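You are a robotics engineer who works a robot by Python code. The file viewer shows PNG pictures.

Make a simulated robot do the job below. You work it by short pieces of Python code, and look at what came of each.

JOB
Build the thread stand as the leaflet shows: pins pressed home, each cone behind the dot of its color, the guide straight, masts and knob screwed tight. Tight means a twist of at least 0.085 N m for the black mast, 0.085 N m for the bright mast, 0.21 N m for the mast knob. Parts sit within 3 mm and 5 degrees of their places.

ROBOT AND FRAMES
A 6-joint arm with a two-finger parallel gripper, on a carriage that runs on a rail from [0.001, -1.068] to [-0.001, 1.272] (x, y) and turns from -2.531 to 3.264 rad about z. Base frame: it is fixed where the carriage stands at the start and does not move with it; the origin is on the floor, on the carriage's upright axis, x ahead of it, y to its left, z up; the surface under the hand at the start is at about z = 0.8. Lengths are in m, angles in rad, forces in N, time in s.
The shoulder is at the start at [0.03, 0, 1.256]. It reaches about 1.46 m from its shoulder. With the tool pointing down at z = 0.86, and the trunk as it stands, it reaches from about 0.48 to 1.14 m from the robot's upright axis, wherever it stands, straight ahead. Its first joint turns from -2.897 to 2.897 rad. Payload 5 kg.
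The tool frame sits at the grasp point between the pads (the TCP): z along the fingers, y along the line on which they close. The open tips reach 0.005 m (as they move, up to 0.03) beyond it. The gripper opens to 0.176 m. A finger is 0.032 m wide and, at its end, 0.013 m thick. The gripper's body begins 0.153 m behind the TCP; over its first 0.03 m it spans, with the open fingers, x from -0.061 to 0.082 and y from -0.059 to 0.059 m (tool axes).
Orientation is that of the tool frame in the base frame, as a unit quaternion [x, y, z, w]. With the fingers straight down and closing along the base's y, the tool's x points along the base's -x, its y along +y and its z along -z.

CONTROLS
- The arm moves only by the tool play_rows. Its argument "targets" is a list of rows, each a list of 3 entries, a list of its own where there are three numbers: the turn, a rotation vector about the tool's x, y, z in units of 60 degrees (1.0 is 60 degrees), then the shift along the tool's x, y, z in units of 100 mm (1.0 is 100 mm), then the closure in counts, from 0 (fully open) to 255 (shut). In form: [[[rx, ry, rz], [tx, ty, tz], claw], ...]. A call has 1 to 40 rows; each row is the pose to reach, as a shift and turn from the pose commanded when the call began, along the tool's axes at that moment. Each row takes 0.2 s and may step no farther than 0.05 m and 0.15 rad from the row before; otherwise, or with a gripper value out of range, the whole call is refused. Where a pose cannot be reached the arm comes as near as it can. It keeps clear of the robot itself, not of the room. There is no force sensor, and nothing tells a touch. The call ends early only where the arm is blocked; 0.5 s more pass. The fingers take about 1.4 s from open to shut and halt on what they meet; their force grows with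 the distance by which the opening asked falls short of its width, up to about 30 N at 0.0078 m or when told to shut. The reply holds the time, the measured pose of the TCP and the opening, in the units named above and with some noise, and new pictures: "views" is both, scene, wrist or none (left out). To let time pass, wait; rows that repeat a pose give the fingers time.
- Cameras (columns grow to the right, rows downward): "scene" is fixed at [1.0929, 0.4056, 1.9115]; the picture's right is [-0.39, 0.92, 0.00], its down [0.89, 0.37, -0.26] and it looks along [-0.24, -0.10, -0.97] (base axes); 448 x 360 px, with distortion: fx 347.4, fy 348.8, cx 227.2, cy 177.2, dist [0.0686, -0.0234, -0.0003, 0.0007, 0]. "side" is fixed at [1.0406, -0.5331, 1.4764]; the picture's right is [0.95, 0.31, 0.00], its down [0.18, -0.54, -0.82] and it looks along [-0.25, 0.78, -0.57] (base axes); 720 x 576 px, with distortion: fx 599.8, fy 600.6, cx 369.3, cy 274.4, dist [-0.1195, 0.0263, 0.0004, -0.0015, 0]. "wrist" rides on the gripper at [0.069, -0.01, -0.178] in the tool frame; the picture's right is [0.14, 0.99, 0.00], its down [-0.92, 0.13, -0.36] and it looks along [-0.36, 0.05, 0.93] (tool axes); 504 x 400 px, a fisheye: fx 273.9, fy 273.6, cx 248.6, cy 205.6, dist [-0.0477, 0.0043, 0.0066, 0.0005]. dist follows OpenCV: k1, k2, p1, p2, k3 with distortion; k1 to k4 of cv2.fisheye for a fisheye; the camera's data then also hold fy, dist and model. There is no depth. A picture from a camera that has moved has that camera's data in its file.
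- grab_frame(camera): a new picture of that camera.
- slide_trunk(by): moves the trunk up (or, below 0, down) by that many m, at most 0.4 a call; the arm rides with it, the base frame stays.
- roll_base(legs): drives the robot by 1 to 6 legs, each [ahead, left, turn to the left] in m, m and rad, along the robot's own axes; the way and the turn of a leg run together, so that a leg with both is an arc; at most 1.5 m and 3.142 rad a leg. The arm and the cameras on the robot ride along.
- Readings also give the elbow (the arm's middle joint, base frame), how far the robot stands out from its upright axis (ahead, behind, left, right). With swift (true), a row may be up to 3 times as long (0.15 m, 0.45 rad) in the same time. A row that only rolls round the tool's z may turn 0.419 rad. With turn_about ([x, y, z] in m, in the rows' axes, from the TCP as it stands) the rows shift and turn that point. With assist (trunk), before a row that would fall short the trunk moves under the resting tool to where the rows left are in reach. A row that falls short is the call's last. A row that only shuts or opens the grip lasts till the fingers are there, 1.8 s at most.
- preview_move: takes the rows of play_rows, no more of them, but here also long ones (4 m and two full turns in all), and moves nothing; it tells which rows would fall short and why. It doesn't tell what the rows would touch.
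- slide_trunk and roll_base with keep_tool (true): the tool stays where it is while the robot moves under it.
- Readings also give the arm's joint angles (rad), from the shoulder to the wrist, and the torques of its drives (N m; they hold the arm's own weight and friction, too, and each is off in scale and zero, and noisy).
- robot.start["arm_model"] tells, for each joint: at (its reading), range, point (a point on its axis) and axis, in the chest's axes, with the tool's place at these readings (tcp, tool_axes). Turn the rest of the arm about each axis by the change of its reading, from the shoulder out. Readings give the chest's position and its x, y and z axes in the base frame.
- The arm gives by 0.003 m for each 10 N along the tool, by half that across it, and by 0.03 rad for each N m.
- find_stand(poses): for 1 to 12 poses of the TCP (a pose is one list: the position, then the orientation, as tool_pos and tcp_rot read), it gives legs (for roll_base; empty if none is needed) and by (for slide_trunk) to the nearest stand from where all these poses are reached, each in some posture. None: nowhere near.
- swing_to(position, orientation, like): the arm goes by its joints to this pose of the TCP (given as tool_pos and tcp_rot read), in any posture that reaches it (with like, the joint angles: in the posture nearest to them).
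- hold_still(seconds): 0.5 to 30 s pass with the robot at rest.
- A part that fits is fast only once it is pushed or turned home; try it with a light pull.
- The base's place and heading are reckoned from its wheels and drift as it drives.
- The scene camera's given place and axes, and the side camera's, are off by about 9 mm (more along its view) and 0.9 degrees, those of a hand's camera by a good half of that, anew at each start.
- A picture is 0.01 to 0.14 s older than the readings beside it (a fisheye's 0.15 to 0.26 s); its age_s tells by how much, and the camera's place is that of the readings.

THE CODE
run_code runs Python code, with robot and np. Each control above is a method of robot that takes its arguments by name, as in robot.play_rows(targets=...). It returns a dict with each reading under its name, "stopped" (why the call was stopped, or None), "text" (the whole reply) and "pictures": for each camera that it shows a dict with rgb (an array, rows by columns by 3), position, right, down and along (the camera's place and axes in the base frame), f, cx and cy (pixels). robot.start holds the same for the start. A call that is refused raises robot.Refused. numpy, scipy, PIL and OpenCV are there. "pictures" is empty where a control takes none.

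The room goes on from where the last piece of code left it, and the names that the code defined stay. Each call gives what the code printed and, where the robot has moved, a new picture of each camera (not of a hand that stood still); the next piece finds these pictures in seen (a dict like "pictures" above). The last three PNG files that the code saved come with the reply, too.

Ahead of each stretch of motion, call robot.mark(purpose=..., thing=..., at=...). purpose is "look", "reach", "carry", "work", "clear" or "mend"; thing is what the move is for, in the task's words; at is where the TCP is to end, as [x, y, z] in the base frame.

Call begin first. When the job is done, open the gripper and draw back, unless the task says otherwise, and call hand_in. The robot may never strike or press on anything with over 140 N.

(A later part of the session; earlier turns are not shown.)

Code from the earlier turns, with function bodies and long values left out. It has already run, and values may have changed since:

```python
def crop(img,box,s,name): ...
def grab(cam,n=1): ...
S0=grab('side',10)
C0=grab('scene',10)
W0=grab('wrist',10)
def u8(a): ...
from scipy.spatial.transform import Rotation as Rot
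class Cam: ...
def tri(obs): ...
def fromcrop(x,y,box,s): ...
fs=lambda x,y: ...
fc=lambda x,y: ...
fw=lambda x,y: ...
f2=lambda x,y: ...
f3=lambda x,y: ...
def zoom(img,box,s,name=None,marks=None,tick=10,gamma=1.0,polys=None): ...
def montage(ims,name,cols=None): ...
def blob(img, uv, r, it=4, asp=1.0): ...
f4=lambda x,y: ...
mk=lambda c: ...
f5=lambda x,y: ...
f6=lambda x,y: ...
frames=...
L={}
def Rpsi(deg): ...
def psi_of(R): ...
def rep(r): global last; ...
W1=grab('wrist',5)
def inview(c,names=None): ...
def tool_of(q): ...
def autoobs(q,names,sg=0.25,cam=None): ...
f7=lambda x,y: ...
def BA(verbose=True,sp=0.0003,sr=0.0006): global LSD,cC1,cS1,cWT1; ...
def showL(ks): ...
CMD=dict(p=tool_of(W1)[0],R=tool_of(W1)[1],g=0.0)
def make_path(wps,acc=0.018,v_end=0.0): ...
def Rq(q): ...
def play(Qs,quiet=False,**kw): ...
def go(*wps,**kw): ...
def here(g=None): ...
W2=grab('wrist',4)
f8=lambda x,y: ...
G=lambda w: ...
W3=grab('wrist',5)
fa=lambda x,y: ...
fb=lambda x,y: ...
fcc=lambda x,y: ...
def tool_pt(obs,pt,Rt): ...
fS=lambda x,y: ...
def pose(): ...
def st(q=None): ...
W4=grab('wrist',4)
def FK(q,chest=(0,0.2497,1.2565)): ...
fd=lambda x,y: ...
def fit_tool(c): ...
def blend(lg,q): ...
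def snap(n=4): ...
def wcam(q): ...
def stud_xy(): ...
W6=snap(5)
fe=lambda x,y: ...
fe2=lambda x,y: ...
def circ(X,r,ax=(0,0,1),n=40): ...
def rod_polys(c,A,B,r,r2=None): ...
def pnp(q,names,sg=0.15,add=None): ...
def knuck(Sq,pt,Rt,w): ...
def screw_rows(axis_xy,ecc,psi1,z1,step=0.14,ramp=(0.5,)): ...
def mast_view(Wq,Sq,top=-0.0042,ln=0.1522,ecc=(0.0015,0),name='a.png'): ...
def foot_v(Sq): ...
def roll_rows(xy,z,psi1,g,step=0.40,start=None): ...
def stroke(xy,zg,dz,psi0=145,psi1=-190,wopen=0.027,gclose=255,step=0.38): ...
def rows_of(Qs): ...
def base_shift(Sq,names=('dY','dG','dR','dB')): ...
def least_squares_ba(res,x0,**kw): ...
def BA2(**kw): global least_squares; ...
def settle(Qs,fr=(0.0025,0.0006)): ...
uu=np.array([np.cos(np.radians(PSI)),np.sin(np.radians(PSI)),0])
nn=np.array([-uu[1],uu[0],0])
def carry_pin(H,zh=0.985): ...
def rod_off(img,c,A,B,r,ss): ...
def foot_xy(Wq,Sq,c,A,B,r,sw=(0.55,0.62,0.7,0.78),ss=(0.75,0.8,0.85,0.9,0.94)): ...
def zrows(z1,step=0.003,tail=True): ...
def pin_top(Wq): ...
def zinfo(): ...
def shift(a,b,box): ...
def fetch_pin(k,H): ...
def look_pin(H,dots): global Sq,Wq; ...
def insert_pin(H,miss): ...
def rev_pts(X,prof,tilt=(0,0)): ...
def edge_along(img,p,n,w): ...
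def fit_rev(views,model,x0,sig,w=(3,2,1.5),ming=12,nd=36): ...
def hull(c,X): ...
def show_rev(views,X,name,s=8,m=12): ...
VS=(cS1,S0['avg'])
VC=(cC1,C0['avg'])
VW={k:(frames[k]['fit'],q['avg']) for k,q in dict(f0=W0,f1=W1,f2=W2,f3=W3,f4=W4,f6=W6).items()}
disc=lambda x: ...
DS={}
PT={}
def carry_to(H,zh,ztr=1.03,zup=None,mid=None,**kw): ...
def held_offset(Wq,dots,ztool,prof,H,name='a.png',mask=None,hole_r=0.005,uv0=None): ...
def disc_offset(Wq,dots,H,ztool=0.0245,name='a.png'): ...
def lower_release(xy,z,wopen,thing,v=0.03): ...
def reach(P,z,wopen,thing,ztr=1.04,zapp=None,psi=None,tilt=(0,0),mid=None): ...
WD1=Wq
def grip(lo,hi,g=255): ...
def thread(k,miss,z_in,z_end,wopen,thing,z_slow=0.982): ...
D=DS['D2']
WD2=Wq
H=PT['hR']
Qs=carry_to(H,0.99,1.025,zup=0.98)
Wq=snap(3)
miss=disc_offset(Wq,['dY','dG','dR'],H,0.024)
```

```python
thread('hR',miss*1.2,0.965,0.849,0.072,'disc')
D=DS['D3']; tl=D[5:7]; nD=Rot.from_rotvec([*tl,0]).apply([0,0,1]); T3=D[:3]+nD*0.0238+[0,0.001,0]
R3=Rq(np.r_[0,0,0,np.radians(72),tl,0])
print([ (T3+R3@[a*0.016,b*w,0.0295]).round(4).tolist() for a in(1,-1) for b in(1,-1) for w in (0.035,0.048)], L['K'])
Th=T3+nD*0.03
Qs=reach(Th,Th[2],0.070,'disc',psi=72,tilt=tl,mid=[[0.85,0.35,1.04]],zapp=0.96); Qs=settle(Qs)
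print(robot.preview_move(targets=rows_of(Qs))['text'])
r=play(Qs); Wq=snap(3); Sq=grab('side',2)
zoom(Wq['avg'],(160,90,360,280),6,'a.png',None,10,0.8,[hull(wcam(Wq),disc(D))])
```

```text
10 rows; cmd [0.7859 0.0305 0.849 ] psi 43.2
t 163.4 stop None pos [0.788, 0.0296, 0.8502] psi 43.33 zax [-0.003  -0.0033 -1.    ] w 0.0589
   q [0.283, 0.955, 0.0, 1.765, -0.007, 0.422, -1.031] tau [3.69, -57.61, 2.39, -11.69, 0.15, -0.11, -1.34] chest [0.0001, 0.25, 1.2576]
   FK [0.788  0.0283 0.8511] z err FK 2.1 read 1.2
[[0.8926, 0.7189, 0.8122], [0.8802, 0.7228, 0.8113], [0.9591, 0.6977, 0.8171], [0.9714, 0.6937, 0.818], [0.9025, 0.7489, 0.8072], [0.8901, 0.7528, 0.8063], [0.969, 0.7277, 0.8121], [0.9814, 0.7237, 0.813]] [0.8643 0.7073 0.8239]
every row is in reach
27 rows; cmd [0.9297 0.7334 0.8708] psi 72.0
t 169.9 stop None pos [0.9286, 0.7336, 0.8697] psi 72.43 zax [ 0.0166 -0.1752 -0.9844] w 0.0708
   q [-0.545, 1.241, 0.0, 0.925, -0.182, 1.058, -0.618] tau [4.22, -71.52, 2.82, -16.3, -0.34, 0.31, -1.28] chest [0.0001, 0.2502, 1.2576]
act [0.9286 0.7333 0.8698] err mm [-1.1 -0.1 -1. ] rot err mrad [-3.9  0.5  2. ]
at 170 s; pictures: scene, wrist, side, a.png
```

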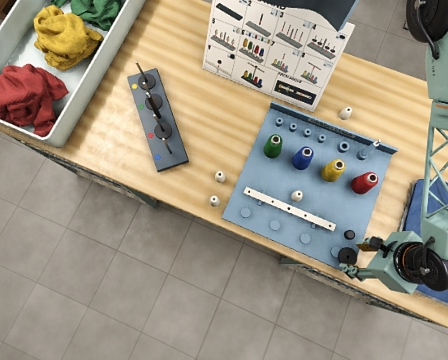

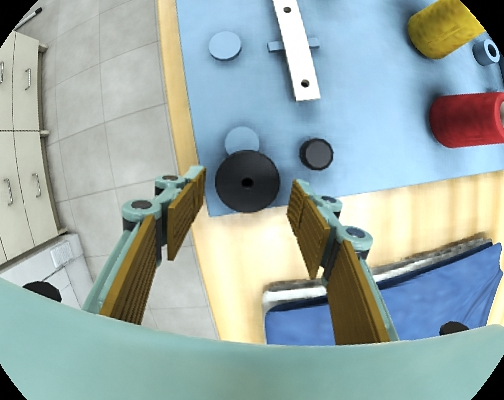

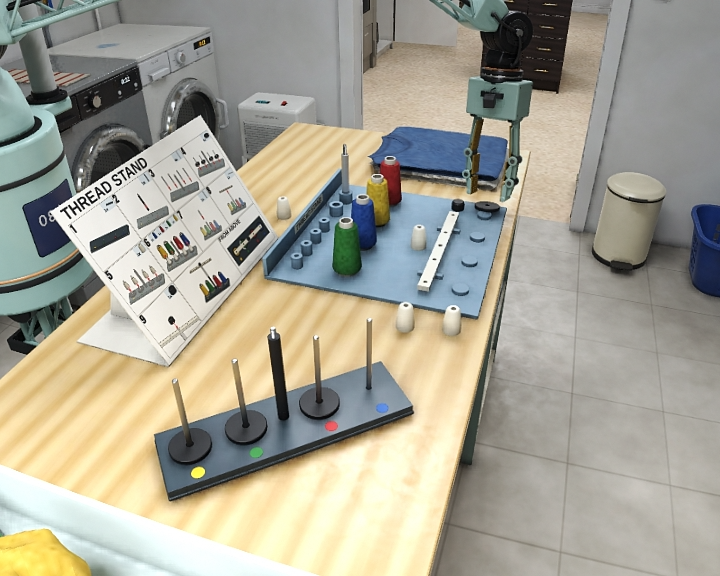

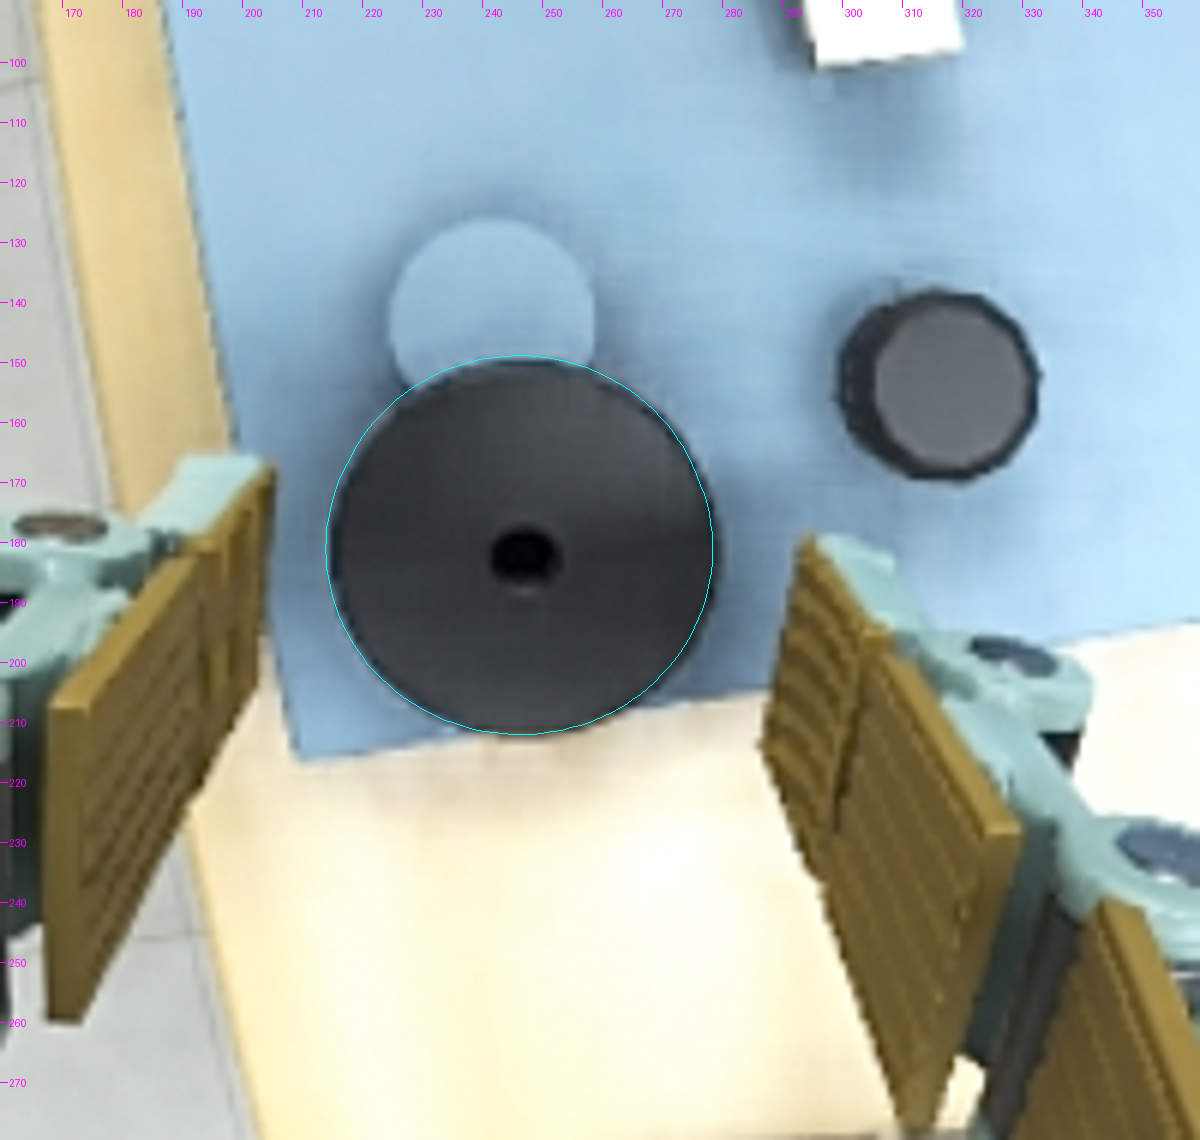

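```python
WD3=Wq
x,e=fit_rev([VS,VC,VW['f3'],VW['f4'],(wcam(Wq),Wq['avg'])],disc,D,np.r_[[0.002]*3,0.001,0.002,0.1,0.1]); print(x,e)
pt,Rt=Wq['T']; dt=Rt.T@(x[:3]-pt); print('disc top in tool',dt)
T=CMD['p']+Rt@(dt-[0,0,0.0240])
robot.mark(purpose='reach',thing='disc',at=T.tolist())
r=play(make_path([dict(p=T+nD*0.01,v=0.012,r=0.002),dict(p=T,v=0.005)])); zinfo()
grip(0.054,0.062)
H=PT['hB']; robot.mark(purpose='carry',thing='disc',at=[H[0],H[1],0.99])
Qs=carry_to(H,0.99,1.02,zup=0.97)
r=play(Qs); Wq=snap(3); Sq=grab('side',2); miss=disc_offset(Wq,['dG','dR','dB'],H,0.024)
u,v=cS1.proj(H); zoom(Sq['avg'],(u-45,v-50,u+45,v+40),10,'b.png',None,10,0.8)
```

```text
[ 0.9305  0.7235  0.8176  0.0292  0.0071 -0.1699 -0.0175] 0.14711656357474112
disc top in tool [ 0.0003 -0.0011  0.0531]
4 rows; cmd [0.9312 0.7277 0.8422] psi 72.0
t 171.1 stop None pos [0.9307, 0.7274, 0.8428] psi 72.37 zax [ 0.0181 -0.174  -0.9846] w 0.0706
   q [-0.538, 1.269, 0.0, 0.922, -0.182, 1.035, -0.62] tau [4.14, -69.97, 2.36, -15.45, -0.02, 0.2, -1.4] chest [-0.0, 0.2501, 1.2577]
   FK [0.93   0.7264 0.8418] z err FK -0.4 read 0.6
1 rows; cmd [0.9312 0.7277 0.8422] psi 72.0
t 172.1 stop None pos [0.9299, 0.7276, 0.8428] psi 72.51 zax [ 0.016  -0.1708 -0.9852] w 0.0587
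   q [-0.538, 1.265, 0.0, 0.927, -0.18, 1.03, -0.621] tau [3.56, -70.15, 2.43, -15.0, -0.1, -0.22, -1.31] chest [-0.0, 0.2502, 1.2576]
22 rows; cmd [0.8467 0.084  0.99  ] psi 43.2
t 176.9 stop None pos [0.8485, 0.0837, 0.9886] psi 43.58 zax [-0.0011 -0.0026 -1.    ] w 0.0587
   q [0.201, 0.826, 0.0, 1.648, -0.003, 0.67, -0.958] tau [4.02, -56.75, 2.49, -14.25, 0.25, 0.07, -1.36] chest [0.0001, 0.2501, 1.2576]
act [0.8474 0.083  0.989 ] err mm [ 0.7 -1.  -1. ] rot err mrad [-2.6  2.1  7.1]
pnp [-0.9 -0.   1.1 -0.4  0.6  0.8] res [0.11 0.06 0.06]
disc in tool [ 0.0005 -0.0002  0.0292] world [0.8462 0.0825 0.9661] miss mm [0.4514 1.5484]
at 177 s; pictures: scene, wrist, side, a.png, b.png
```

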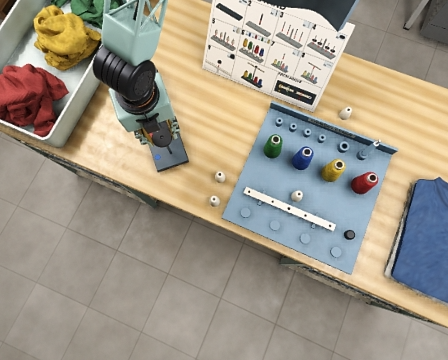

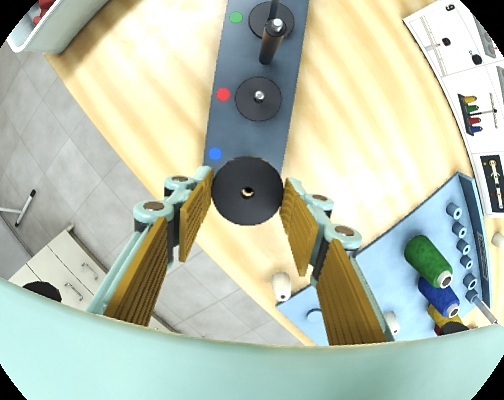

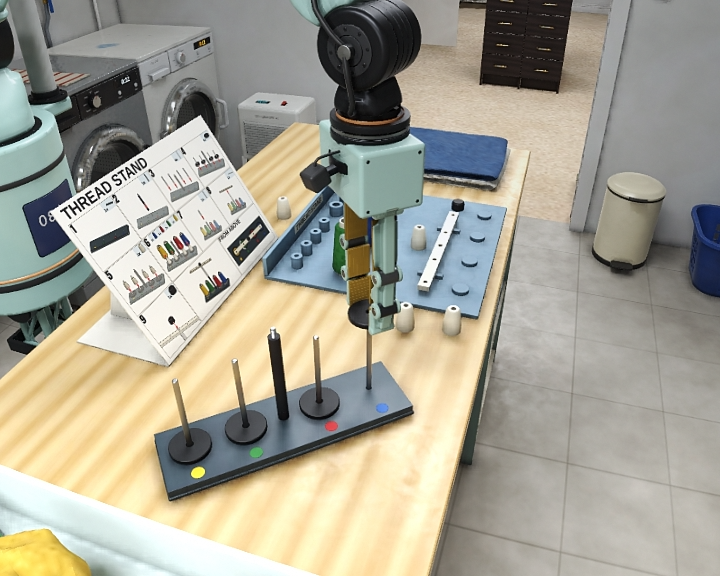

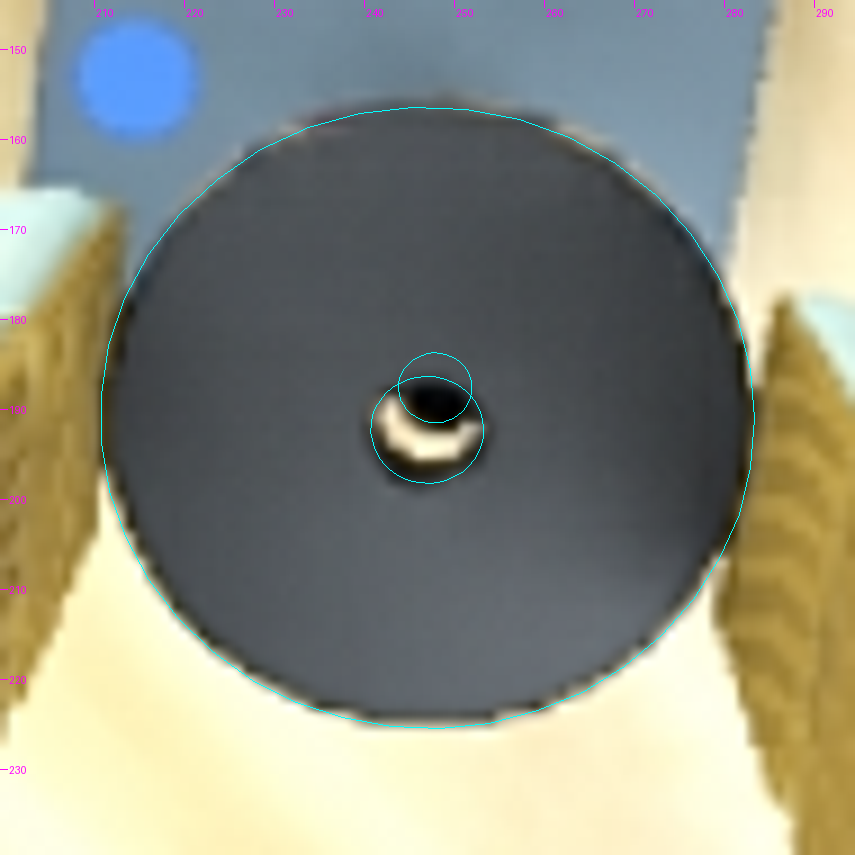

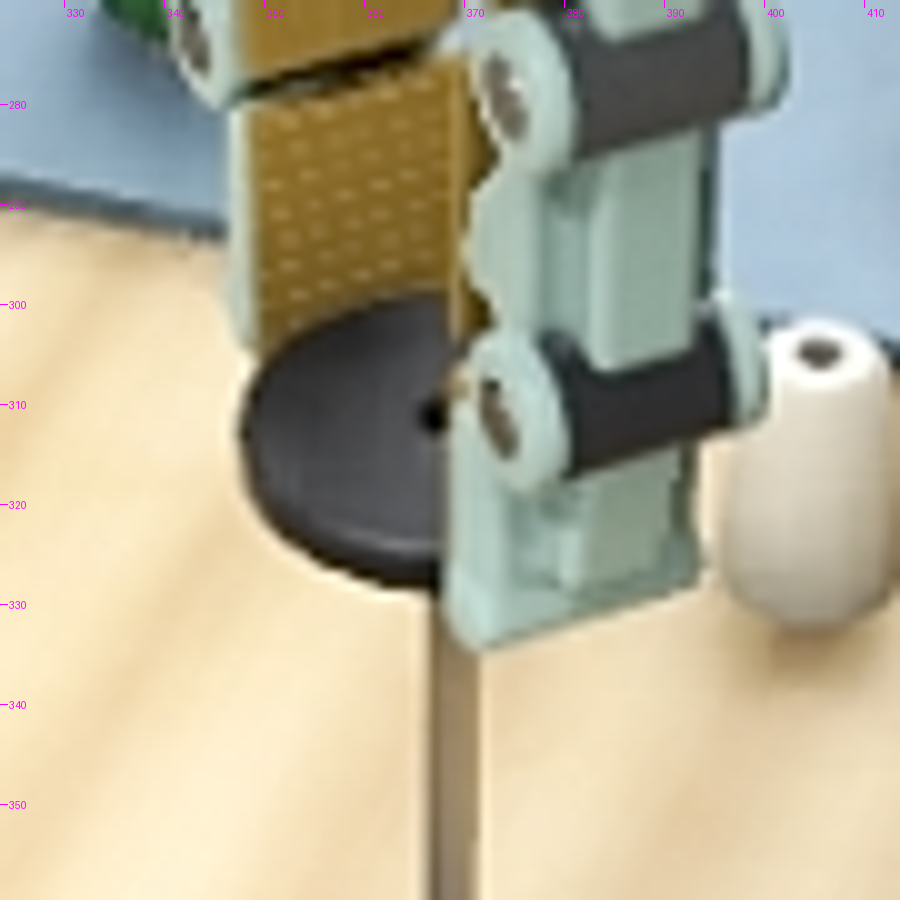

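```python
thread('hB',np.array([0.0002,0.0015]),0.965,0.849,0.072,'disc')
# add the close views of the tray to the fit
for nm,q,ks in (('d1',WD1,['g0','g1','g2','g3','g4','H1','H2']),('d2',WD2,['g1','g2','g3','g4','H2']),('d3',WD3,['g3','g4'])):
    frames[nm]=dict(cam=q['cam'],obs=autoobs(q,ks,0.4),w=1.5)
BA2(); showL('H0 H1 H2 H3 g0 g1 g2 g3 g4 cG cB cY cR hY hB')
VS=(cS1,S0['avg']);VC=(cC1,C0['avg'])
VW={k:(frames[k]['fit'],q['avg']) for k,q in dict(f0=W0,f1=W1,f2=W2,f3=W3,f4=W4,f6=W6,d1=WD1,d2=WD2,d3=WD3).items()}
ims=[]
for k,v in (('H0',VS),('H1',VS),('H2',VS),('H3',VS),('H1',VW['d1']),('H2',VW['d1']),('H2',VW['d2']),('H0',VW['f6'])):
    X=rev_pts(L[k],[(0.0095,0),(0.015,-0.038),(0.015,-0.045)]); h=hull(v[0],X); a=h.min(0)-8;b=h.max(0)+8
    ims.append(zoom(v[1],(a[0],a[1],b[0],b[1]),min(10,420/max(b-a)),None,None,0,1.3,[h]))
montage(ims,'a.png',4)
```

```text
10 rows; cmd [0.8459 0.0854 0.849 ] psi 43.2
t 179.1 stop None pos [0.8465, 0.0848, 0.8508] psi 43.58 zax [ 0.  0. -1.] w 0.0587
   q [0.199, 0.991, 0.0, 1.646, -0.002, 0.506, -0.958] tau [3.72, -58.37, 2.56, -11.49, 0.59, 0.34, -1.46] chest [-0.0, 0.2501, 1.2576]
   FK [0.8479 0.0845 0.8517] z err FK 2.7 read 1.8
cost 87.57437877448508 n 386
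S [0.0036 0.0041 0.0036 0.0016 0.0049 0.0037] +- [0.0013 0.0011 0.0013 0.0009 0.0012 0.001 ]
C [-0.0029  0.004  -0.002  -0.013  -0.0083 -0.0113] +- [0.0026 0.003  0.0013 0.0026 0.0022 0.0011]
W [ 0.0022  0.002  -0.0056  0.0018 -0.0039 -0.0037] +- [0.0002 0.0004 0.0007 0.0011 0.0009 0.001 ]
S 51 rms 0.19 [] 
C 51 rms 0.33 [] 
f0 18 rms 0.46 [] [-0.37 -0.43 -0.39  0.32  0.25 -0.43]
f1 24 rms 0.29 [] [ 0.26  1.37 -0.54 -0.52 -0.38  0.5 ]
f2 22 rms 0.33 [] [ 0.19 -0.25  0.15 -0.51 -0.05 -0.25]
f3 22 rms 0.18 [] [-0.33  0.06 -0.26  1.01  0.02  0.38]
f4 11 rms 0.17 [] [-0.06  0.37  0.49 -0.57  0.64 -0.63]
f6 10 rms 0.06 [] [-0.22 -0.68 -0.21 -0.49  0.29 -0.26]
f8 8 rms 0.20 [] [ 0.03 -0.16  0.64 -0.32  0.    0.01]
d1 7 rms 0.17 [] [-0.32  0.37 -0.42 -0.26  0.01 -0.43]
d2 5 rms 0.15 [] [-0.03 -0.18  0.68  0.04  0.16  0.21]
d3 2 rms 0.05 [] [ 0.49 -0.34 -0.01 -0.03 -0.04  0.25]
toolW [[0.2, 0.1], [0.5, 0.5], [0.0, -0.1], [-0.1, -0.1]]
toolF [[-0.0, 0.1], [-0.5, 0.0], [0.7, -1.7], [0.9, -0.3], [0.5, 0.0]]
H0 [0.8551 0.2652 0.8437] [0.4 0.5 0.8]
H1 [0.935  0.2808 0.8438] [0.4 0.6 0.8]
H2 [0.8166 0.517  0.8526] [0.4 0.4 0.9]
H3 [0.4867 0.5655 0.8437] [0.6 0.8 0.8]
g0 [0.8651 0.372  0.8233] [0.4 0.5 0.8]
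g1 [0.8648 0.452  0.8234] [0.4 0.5 0.8]
g2 [0.8649 0.5069 0.8234] [0.4 0.5 0.8]
g3 [0.8647 0.5619 0.8234] [0.4 0.5 0.8]
g4 [0.8648 0.6422 0.8234] [0.5 0.5 0.8]
cG [0.7049 0.3866 0.9188] [0.6 0.8 0.9]
cB [0.7043 0.4871 0.9188] [0.4 0.4 0.9]
cY [0.7042 0.5869 0.9188] [0.4 0.5 0.9]
cR [0.7044 0.6867 0.9188] [0.5 0.6 0.9]
hY [ 0.6486 -0.1009  0.8172] [0.5 0.6 0.8]
hB [0.846  0.0842 0.8172] [0.4 0.5 0.8]
at 180 s; pictures: scene, wrist, side, a.png
```

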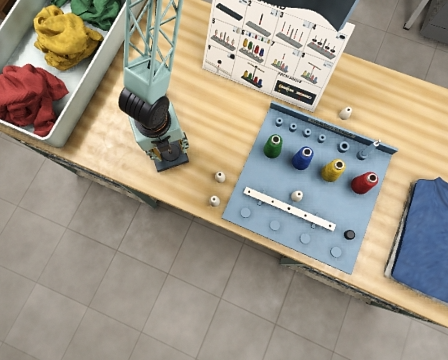

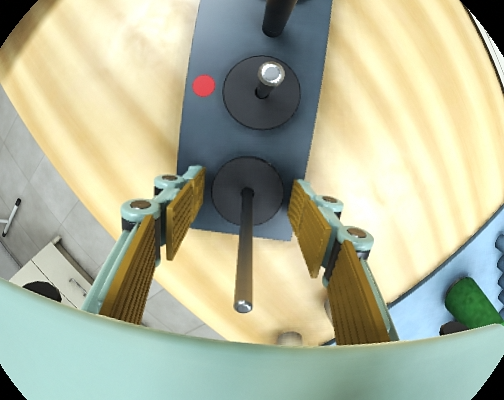

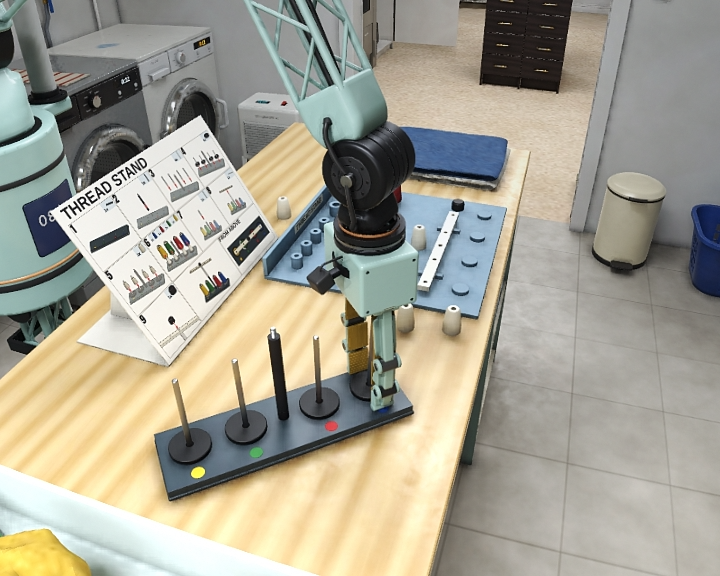

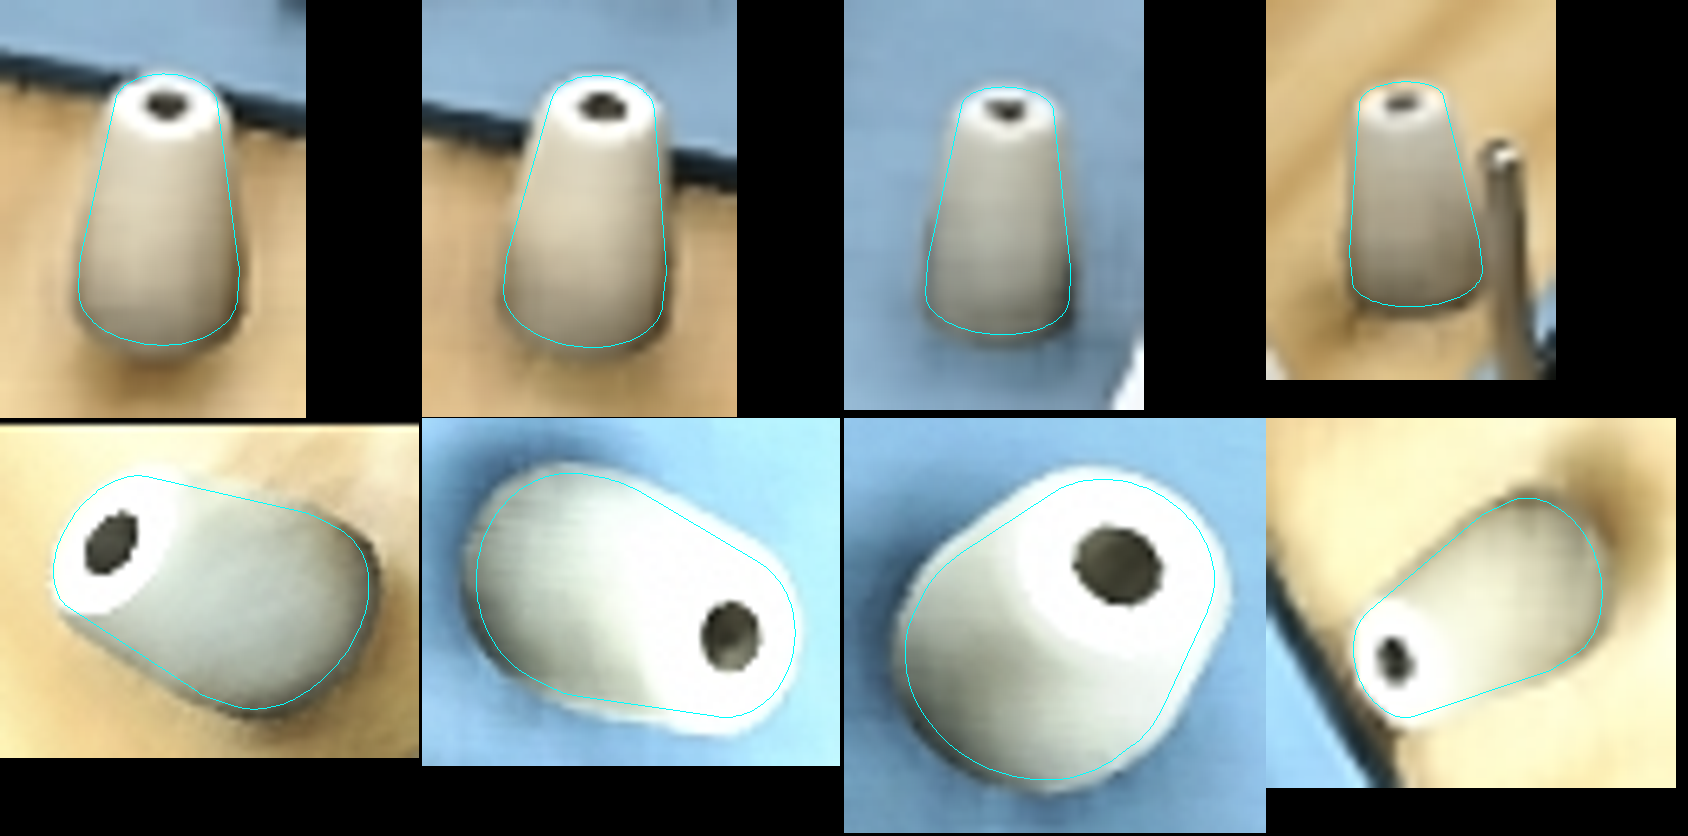

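```python
hm=lambda x:rev_pts(x[:3],[(x[3],0),(x[4],-0.004),(x[5],-x[6]+0.005),(x[5],-x[6])])
x,e=fit_rev([VS,VC,VW['d1'],VW['d2'],VW['f2']],hm,np.r_[L['H2'],0.010,0.0118,0.016,0.047],np.r_[[0.0005]*3,[0.002]*3,0.003],ming=8); print(x,e); HP=x[3:]
show_rev([VS,VC,VW['d1'],VW['d2']],hm(x),'b.png')
P=L['H0']; Qs=reach(P[:2]+[0,0.001],0.8312,0.048,'holder',ztr=1.01,zapp=0.93); print(Qs[:,:3].round(3).tolist())
r=play(Qs); zinfo(); Wq=snap(2)
zoom(Wq['avg'],(180,130,320,270),7,'a.png',None,10,1.2,[hull(wcam(Wq),hm(np.r_[P,HP]))])
```

```text
[0.8169 0.5171 0.8515 0.0115 0.0125 0.0162 0.0468] 0.1272824065979421
[[0.846, 0.085, 0.865], [0.846, 0.085, 0.898], [0.846, 0.085, 0.943], [0.846, 0.086, 0.988], [0.848, 0.123, 0.993], [0.85, 0.164, 0.975], [0.852, 0.206, 0.957], [0.854, 0.246, 0.935], [0.855, 0.266, 0.898], [0.855, 0.266, 0.865], [0.855, 0.266, 0.846], [0.855, 0.266, 0.838], [0.855, 0.266, 0.831]]
13 rows; cmd [0.8551 0.2662 0.8312] psi 43.2
t 183.2 stop None pos [0.856, 0.266, 0.831] psi 43.18 zax [ 0.0007 -0.0019 -1.    ] w 0.0477
   q [-0.019, 1.009, 0.0, 1.667, -0.007, 0.464, -0.726] tau [4.13, -59.69, 2.27, -11.85, 0.22, 0.02, -1.26] chest [-0.0001, 0.2502, 1.2576]
   FK [0.8555 0.2644 0.8313] z err FK 0.1 read -0.2
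act [0.8554 0.2649 0.8316] err mm [ 0.3 -1.3  0.4] rot err mrad [-3.8 -1.8 -1.6]
at 183 s; pictures: scene, wrist, side, b.png, a.png
```

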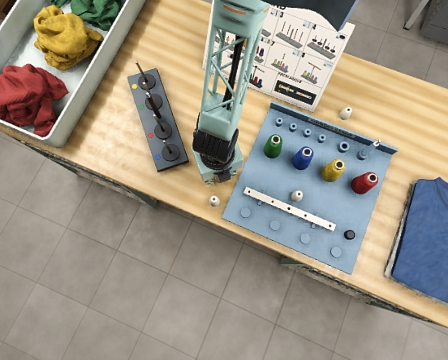

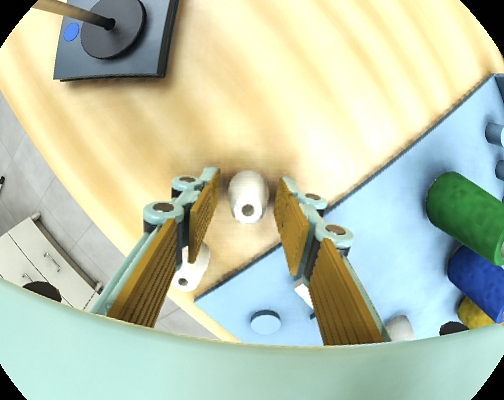

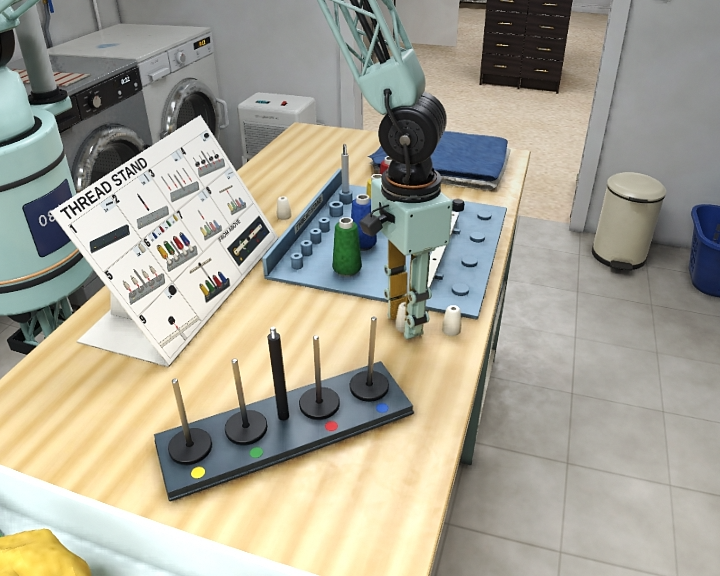

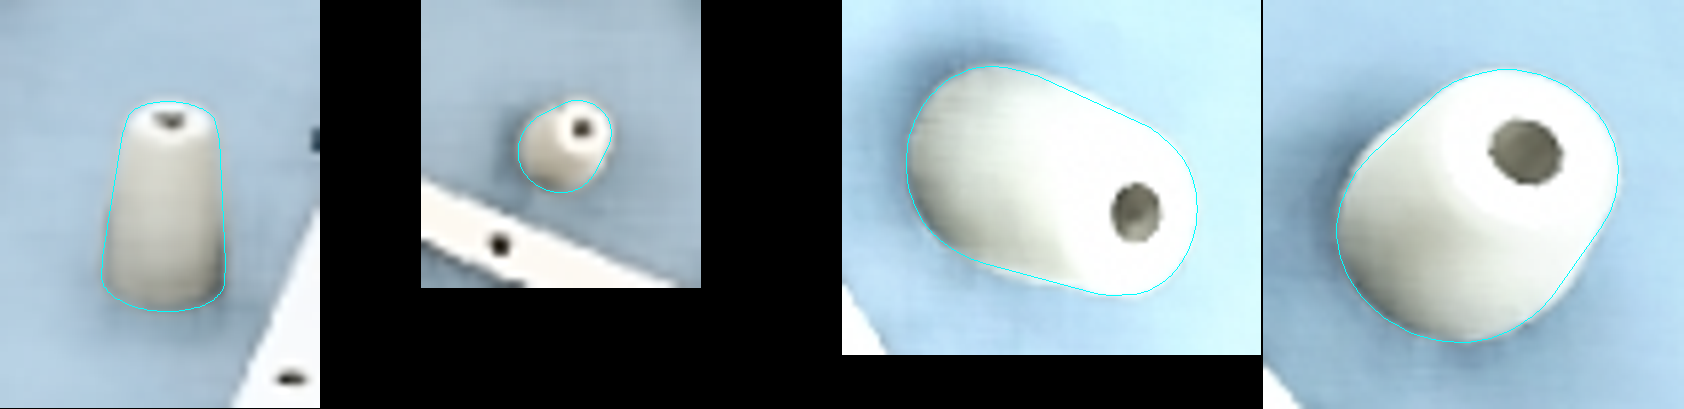

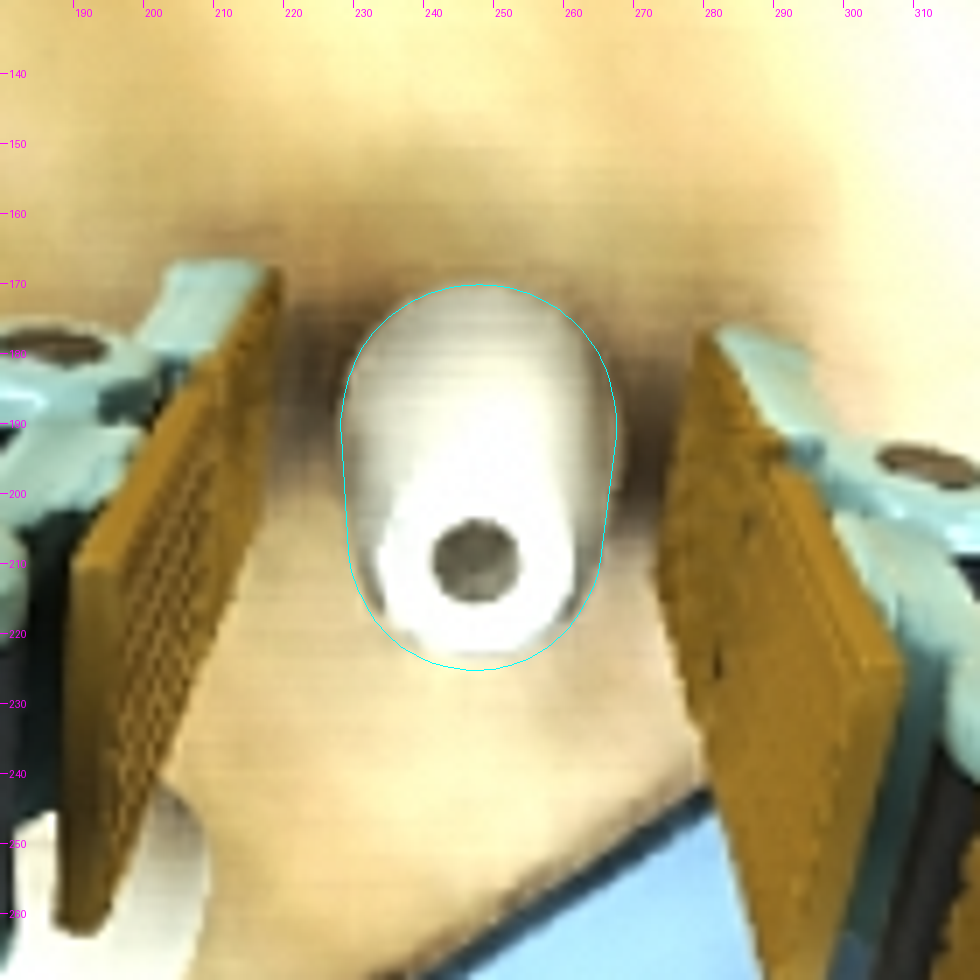

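```python
WH0=Wq; Sq=grab('side',3); Cq=grab('scene',3); ims=[]
for k in ('hY','hG','hR','hB'):
    A=L[k];B=L[k]+[0,0,0.130]; u,v=cS1.proj(B); ims.append(zoom(Sq['avg'],(u-22,v-10,u+38,v+90),7,None,None,0,0.8,rod_polys(cS1,A,B,0.0035)+[cS1.proj(circ(A+[0,0,0.007],0.0295))]))
montage(ims,'a.png')
zoom(Cq['avg'],(125,50,195,175),9,'b.png',None,0,0.8,sum([rod_polys(cC1,L[k],L[k]+[0,0,0.130],0.0035) for k in ('hY','hG','hR','hB')],[]))
c=wcam(WH0); zoom(WH0['avg'],(20,0,190,90),8,'c.png',None,0,0.8,rod_polys(c,L['hB'],L['hB']+[0,0,0.13],0.0035))
print(base_shift(Sq))
```

```text
[[0.02, 0.08], [0.08, 0.02], [0.01, -0.0], [0.4, 0.57]]
at 183 s; pictures: a.png, b.png, c.png
```

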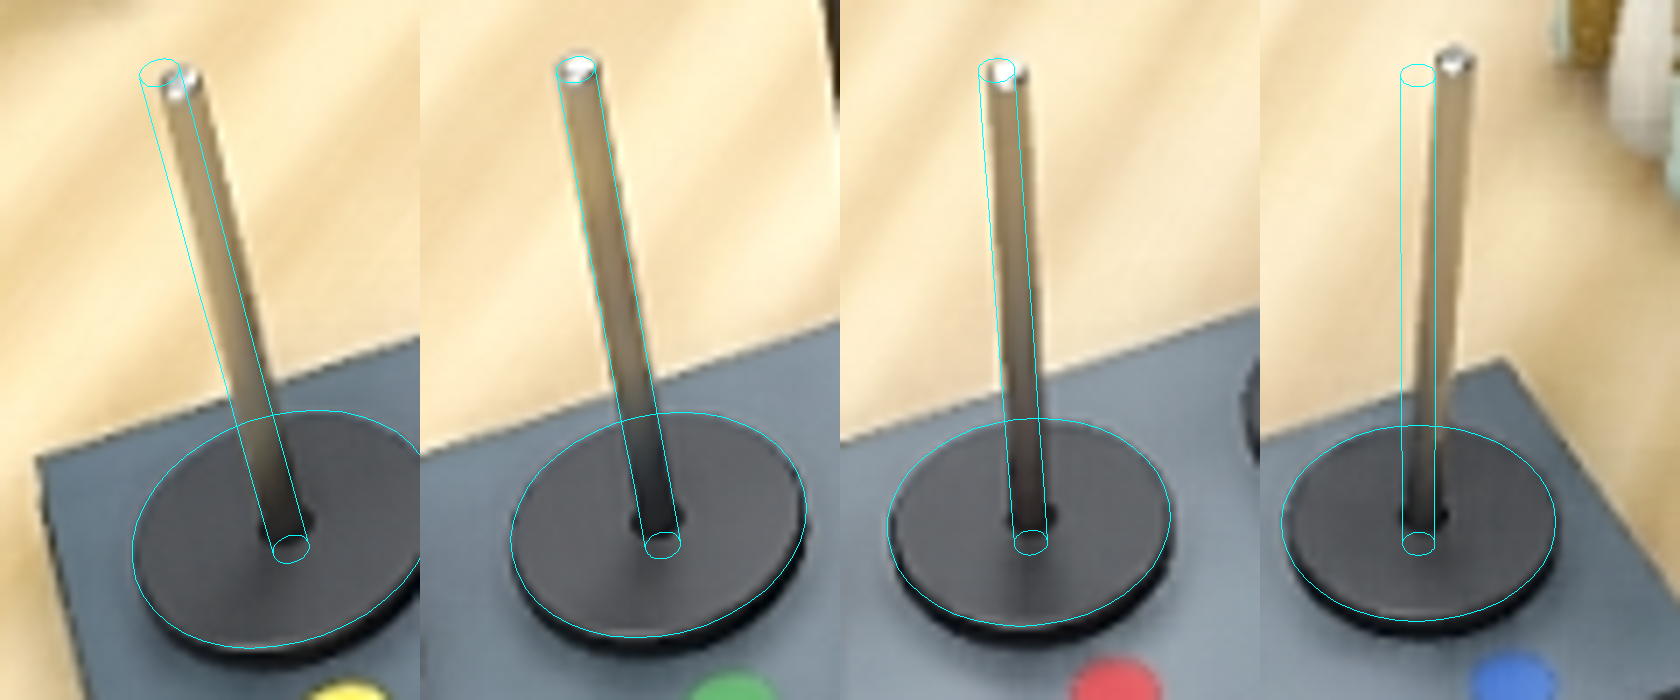

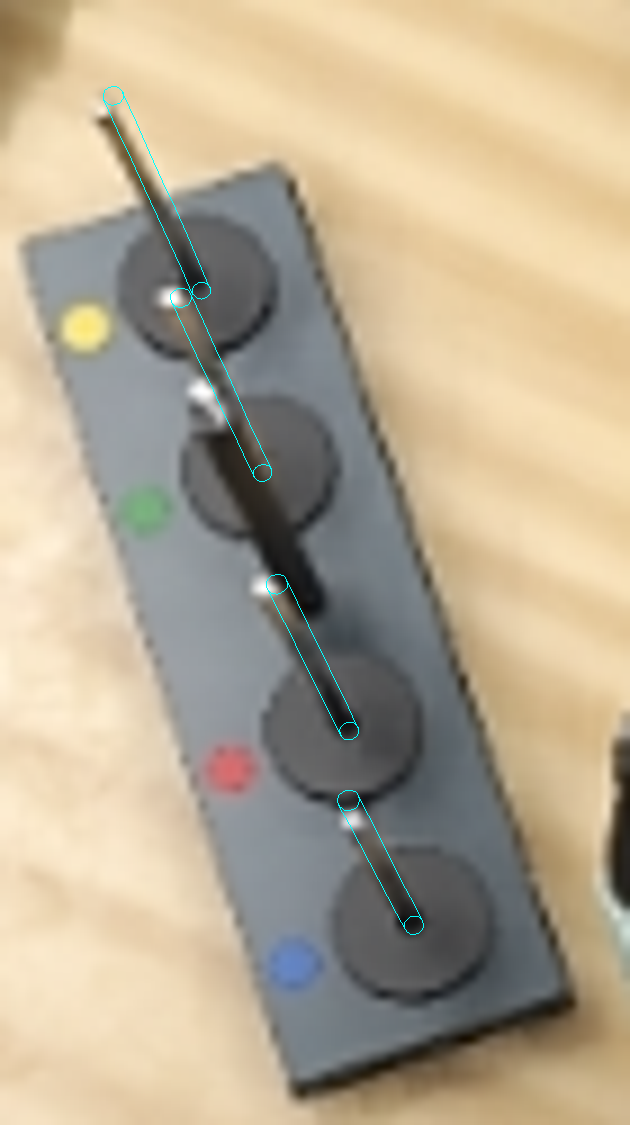

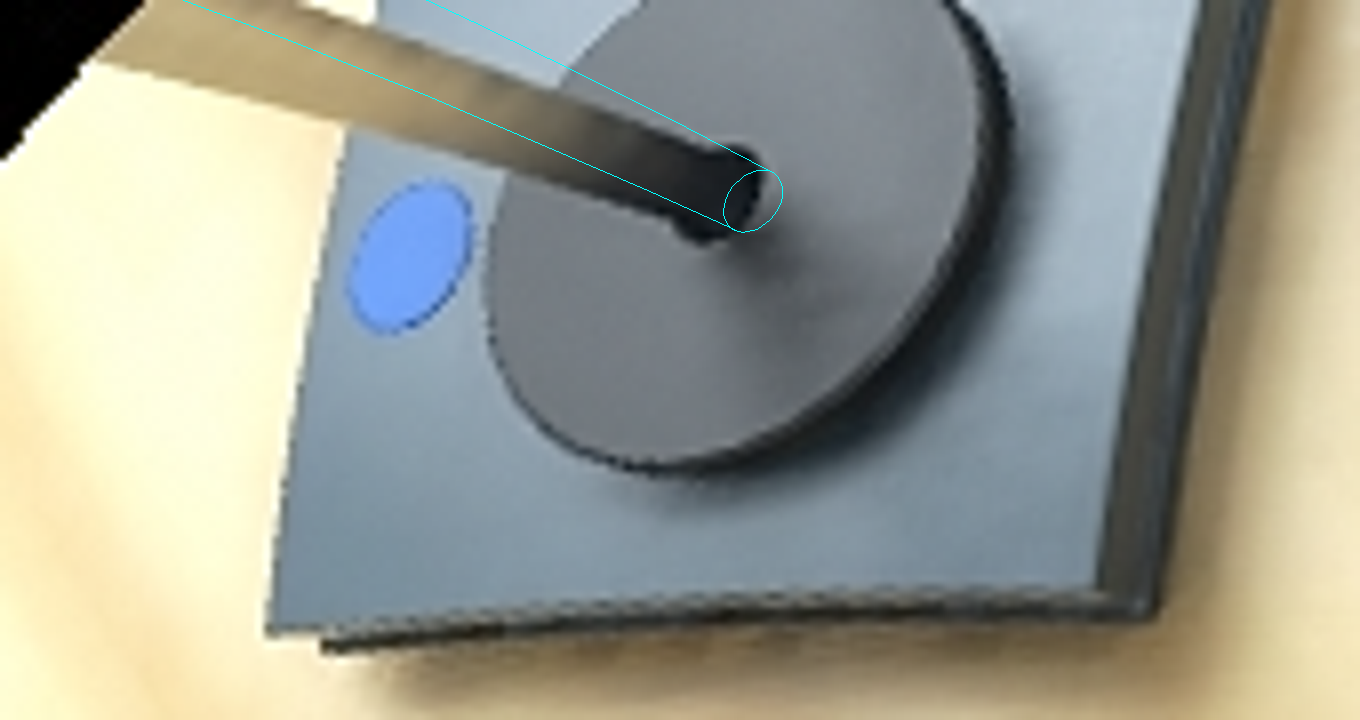

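```python
for k,ds,dc in (('hY',(21,7),(-10,13)),('hG',(1,-2),(-9,0)),('hR',(10,2),(-12,2)),('hB',(37,-14),(3,20))):
    B=L[k]+[0,0,0.130]; ob=[(cS1,cS1.proj(B)+np.array(ds)/7),(cC1,cC1.proj(B)+np.array(dc)/9)]
    X,e=tri(ob); PT[k]=X; print(k,X,(X-B)*1000,e)
grip(0.027,0.035)
H=PT['hY']; robot.mark(purpose='carry',thing='holder',at=[H[0],H[1],0.996])
Qs=carry_to(H,0.996,1.02,zup=0.97,mid=(H+0.085*nn+0.06*uu)); print(Qs[:,:3].round(3).tolist())
```

```text
hY [ 0.6541 -0.1017  0.9477] [ 5.5319 -0.8395  0.5188] [array([0.35, 0.16]), array([ 0.01, -0.16])]
hG [ 0.7089 -0.0479  0.9495] [ 1.8449 -1.7659  2.3963] [array([0.24, 0.11]), array([ 0.02, -0.11])]
hR [0.7904 0.0269 0.9494] [ 3.0601 -2.3963  2.2988] [array([-0.06, -0.03]), array([-0.01,  0.03])]
hB [0.8522 0.0886 0.9488] [6.2452 4.4557 1.6577] [array([-0.01, -0.01]), array([-0.  ,  0.01])]
1 rows; cmd [0.8551 0.2662 0.8312] psi 43.2
t 183.9 stop None pos [0.8561, 0.266, 0.8309] psi 43.18 zax [ 0.0007 -0.0019 -1.    ] w 0.0321
   q [-0.019, 1.009, 0.0, 1.669, -0.007, 0.464, -0.726] tau [4.28, -59.99, 2.65, -11.8, 0.16, 0.11, -1.38] chest [0.0001, 0.2502, 1.2576]
[[0.855, 0.266, 0.843], [0.855, 0.266, 0.866], [0.855, 0.266, 0.906], [0.849, 0.258, 0.951], [0.825, 0.229, 0.976], [0.796, 0.193, 0.984], [0.767, 0.157, 0.991], [0.738, 0.122, 0.997], [0.708, 0.086, 1.004], [0.679, 0.05, 1.011], [0.655, 0.011, 1.017], [0.646, -0.034, 1.02], [0.651, -0.079, 1.02], [0.654, -0.102, 1.009], [0.654, -0.102, 0.998], [0.654, -0.102, 0.997], [0.654, -0.102, 0.996]]
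at 184 s; pictures: scene, wrist, side
```

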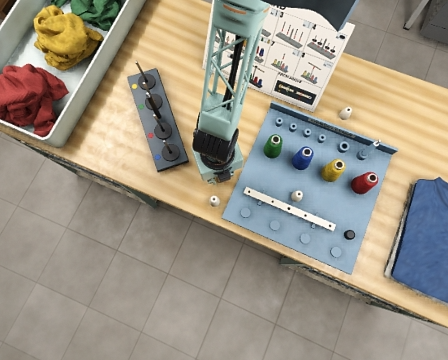

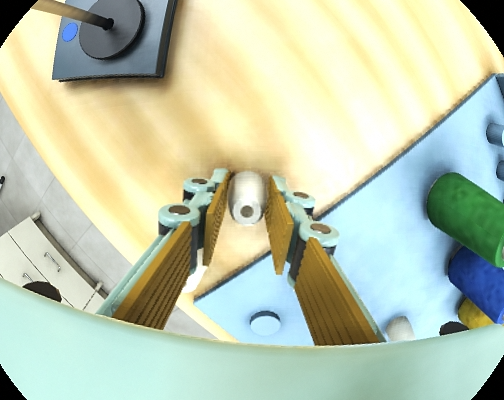

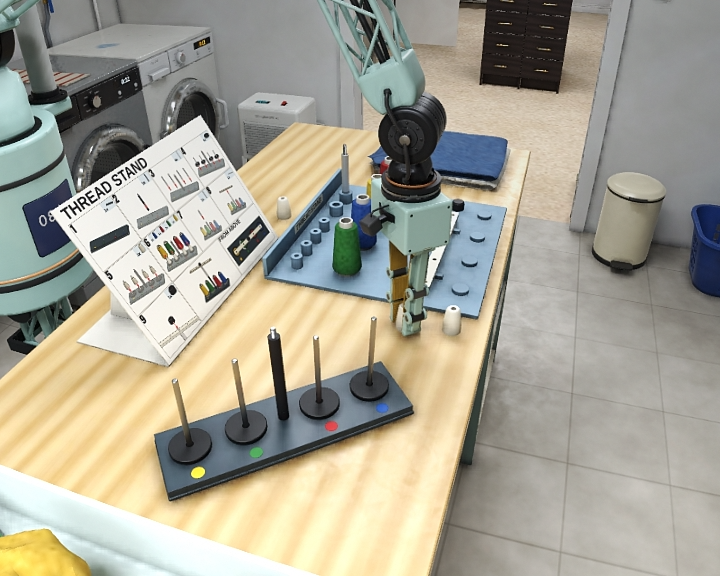

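```python
r=play(Qs); Wq=snap(4); Sq=grab('side',2)
def holder_offset(Wq,dots,H,ztop,name='a.png'):
    c=pnp(Wq,dots); pt,Rt=fit_tool(c)
    uv=blob(Wq['avg'],cWT1.proj(np.array([0,0,ztop])),9.5); top=cWT1.onz(uv,ztop); zb=ztop+0.0465
    m=lambda a:np.abs(a-270)<55
    x,e=fit_rev([(cWT1,Wq['avg'],m)],lambda x:rev_pts(np.r_[x[:2],zb],[(0.0162,0),(0.0162,-0.005)]),np.r_[top[0],0],np.array([0.003,0.0004]),w=(3,2,1.5),ming=4)
    X=pt+Rt@np.r_[x,zb]; print('top in tool',top,'foot in tool',x,'foot world',X,'miss mm',(H[:2]-X[:2])*1000)
    zoom(Wq['avg'],(200,140,295,235),9,name,None,10,1.2,[c.proj(circ(X,0.0162)),cWT1.proj(circ(top,0.0043)),c.proj(circ(H,0.0035))])
    return H[:2]-X[:2],top,x
miss,top,ft=holder_offset(Wq,['dY','dR'],H,-0.0122)
u,v=cS1.proj(H); zoom(Sq['avg'],(u-45,v-50,u+45,v+40),10,'b.png',None,10,1)
```

```text
17 rows; cmd [ 0.6541 -0.1017  0.996 ] psi 43.2
t 187.6 stop None pos [0.6543, -0.102, 0.9963] psi 43.18 zax [ 0.0033 -0.003  -1.    ] w 0.0321
   q [0.513, 0.703, 0.0, 1.948, -0.005, 0.487, -1.26] tau [3.84, -50.45, 2.11, -12.38, 0.08, 0.03, -1.29] chest [0.0002, 0.2501, 1.2576]
act [ 0.6541 -0.1029  0.996 ] err mm [-0.  -1.2 -0. ] rot err mrad [-4.8 -2.3 -1.3]
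pnp [-1.  -0.6  1.6  0.1 -0.2  0.4] res [0.21 0.2 ]
top in tool [-0.0008 -0.0002 -0.0122] foot in tool [-0.0002 -0.0002] foot world [ 0.6534 -0.1037  0.9633] miss mm [0.7342 1.9332]
at 188 s; pictures: scene, wrist, side, a.png, b.png
```

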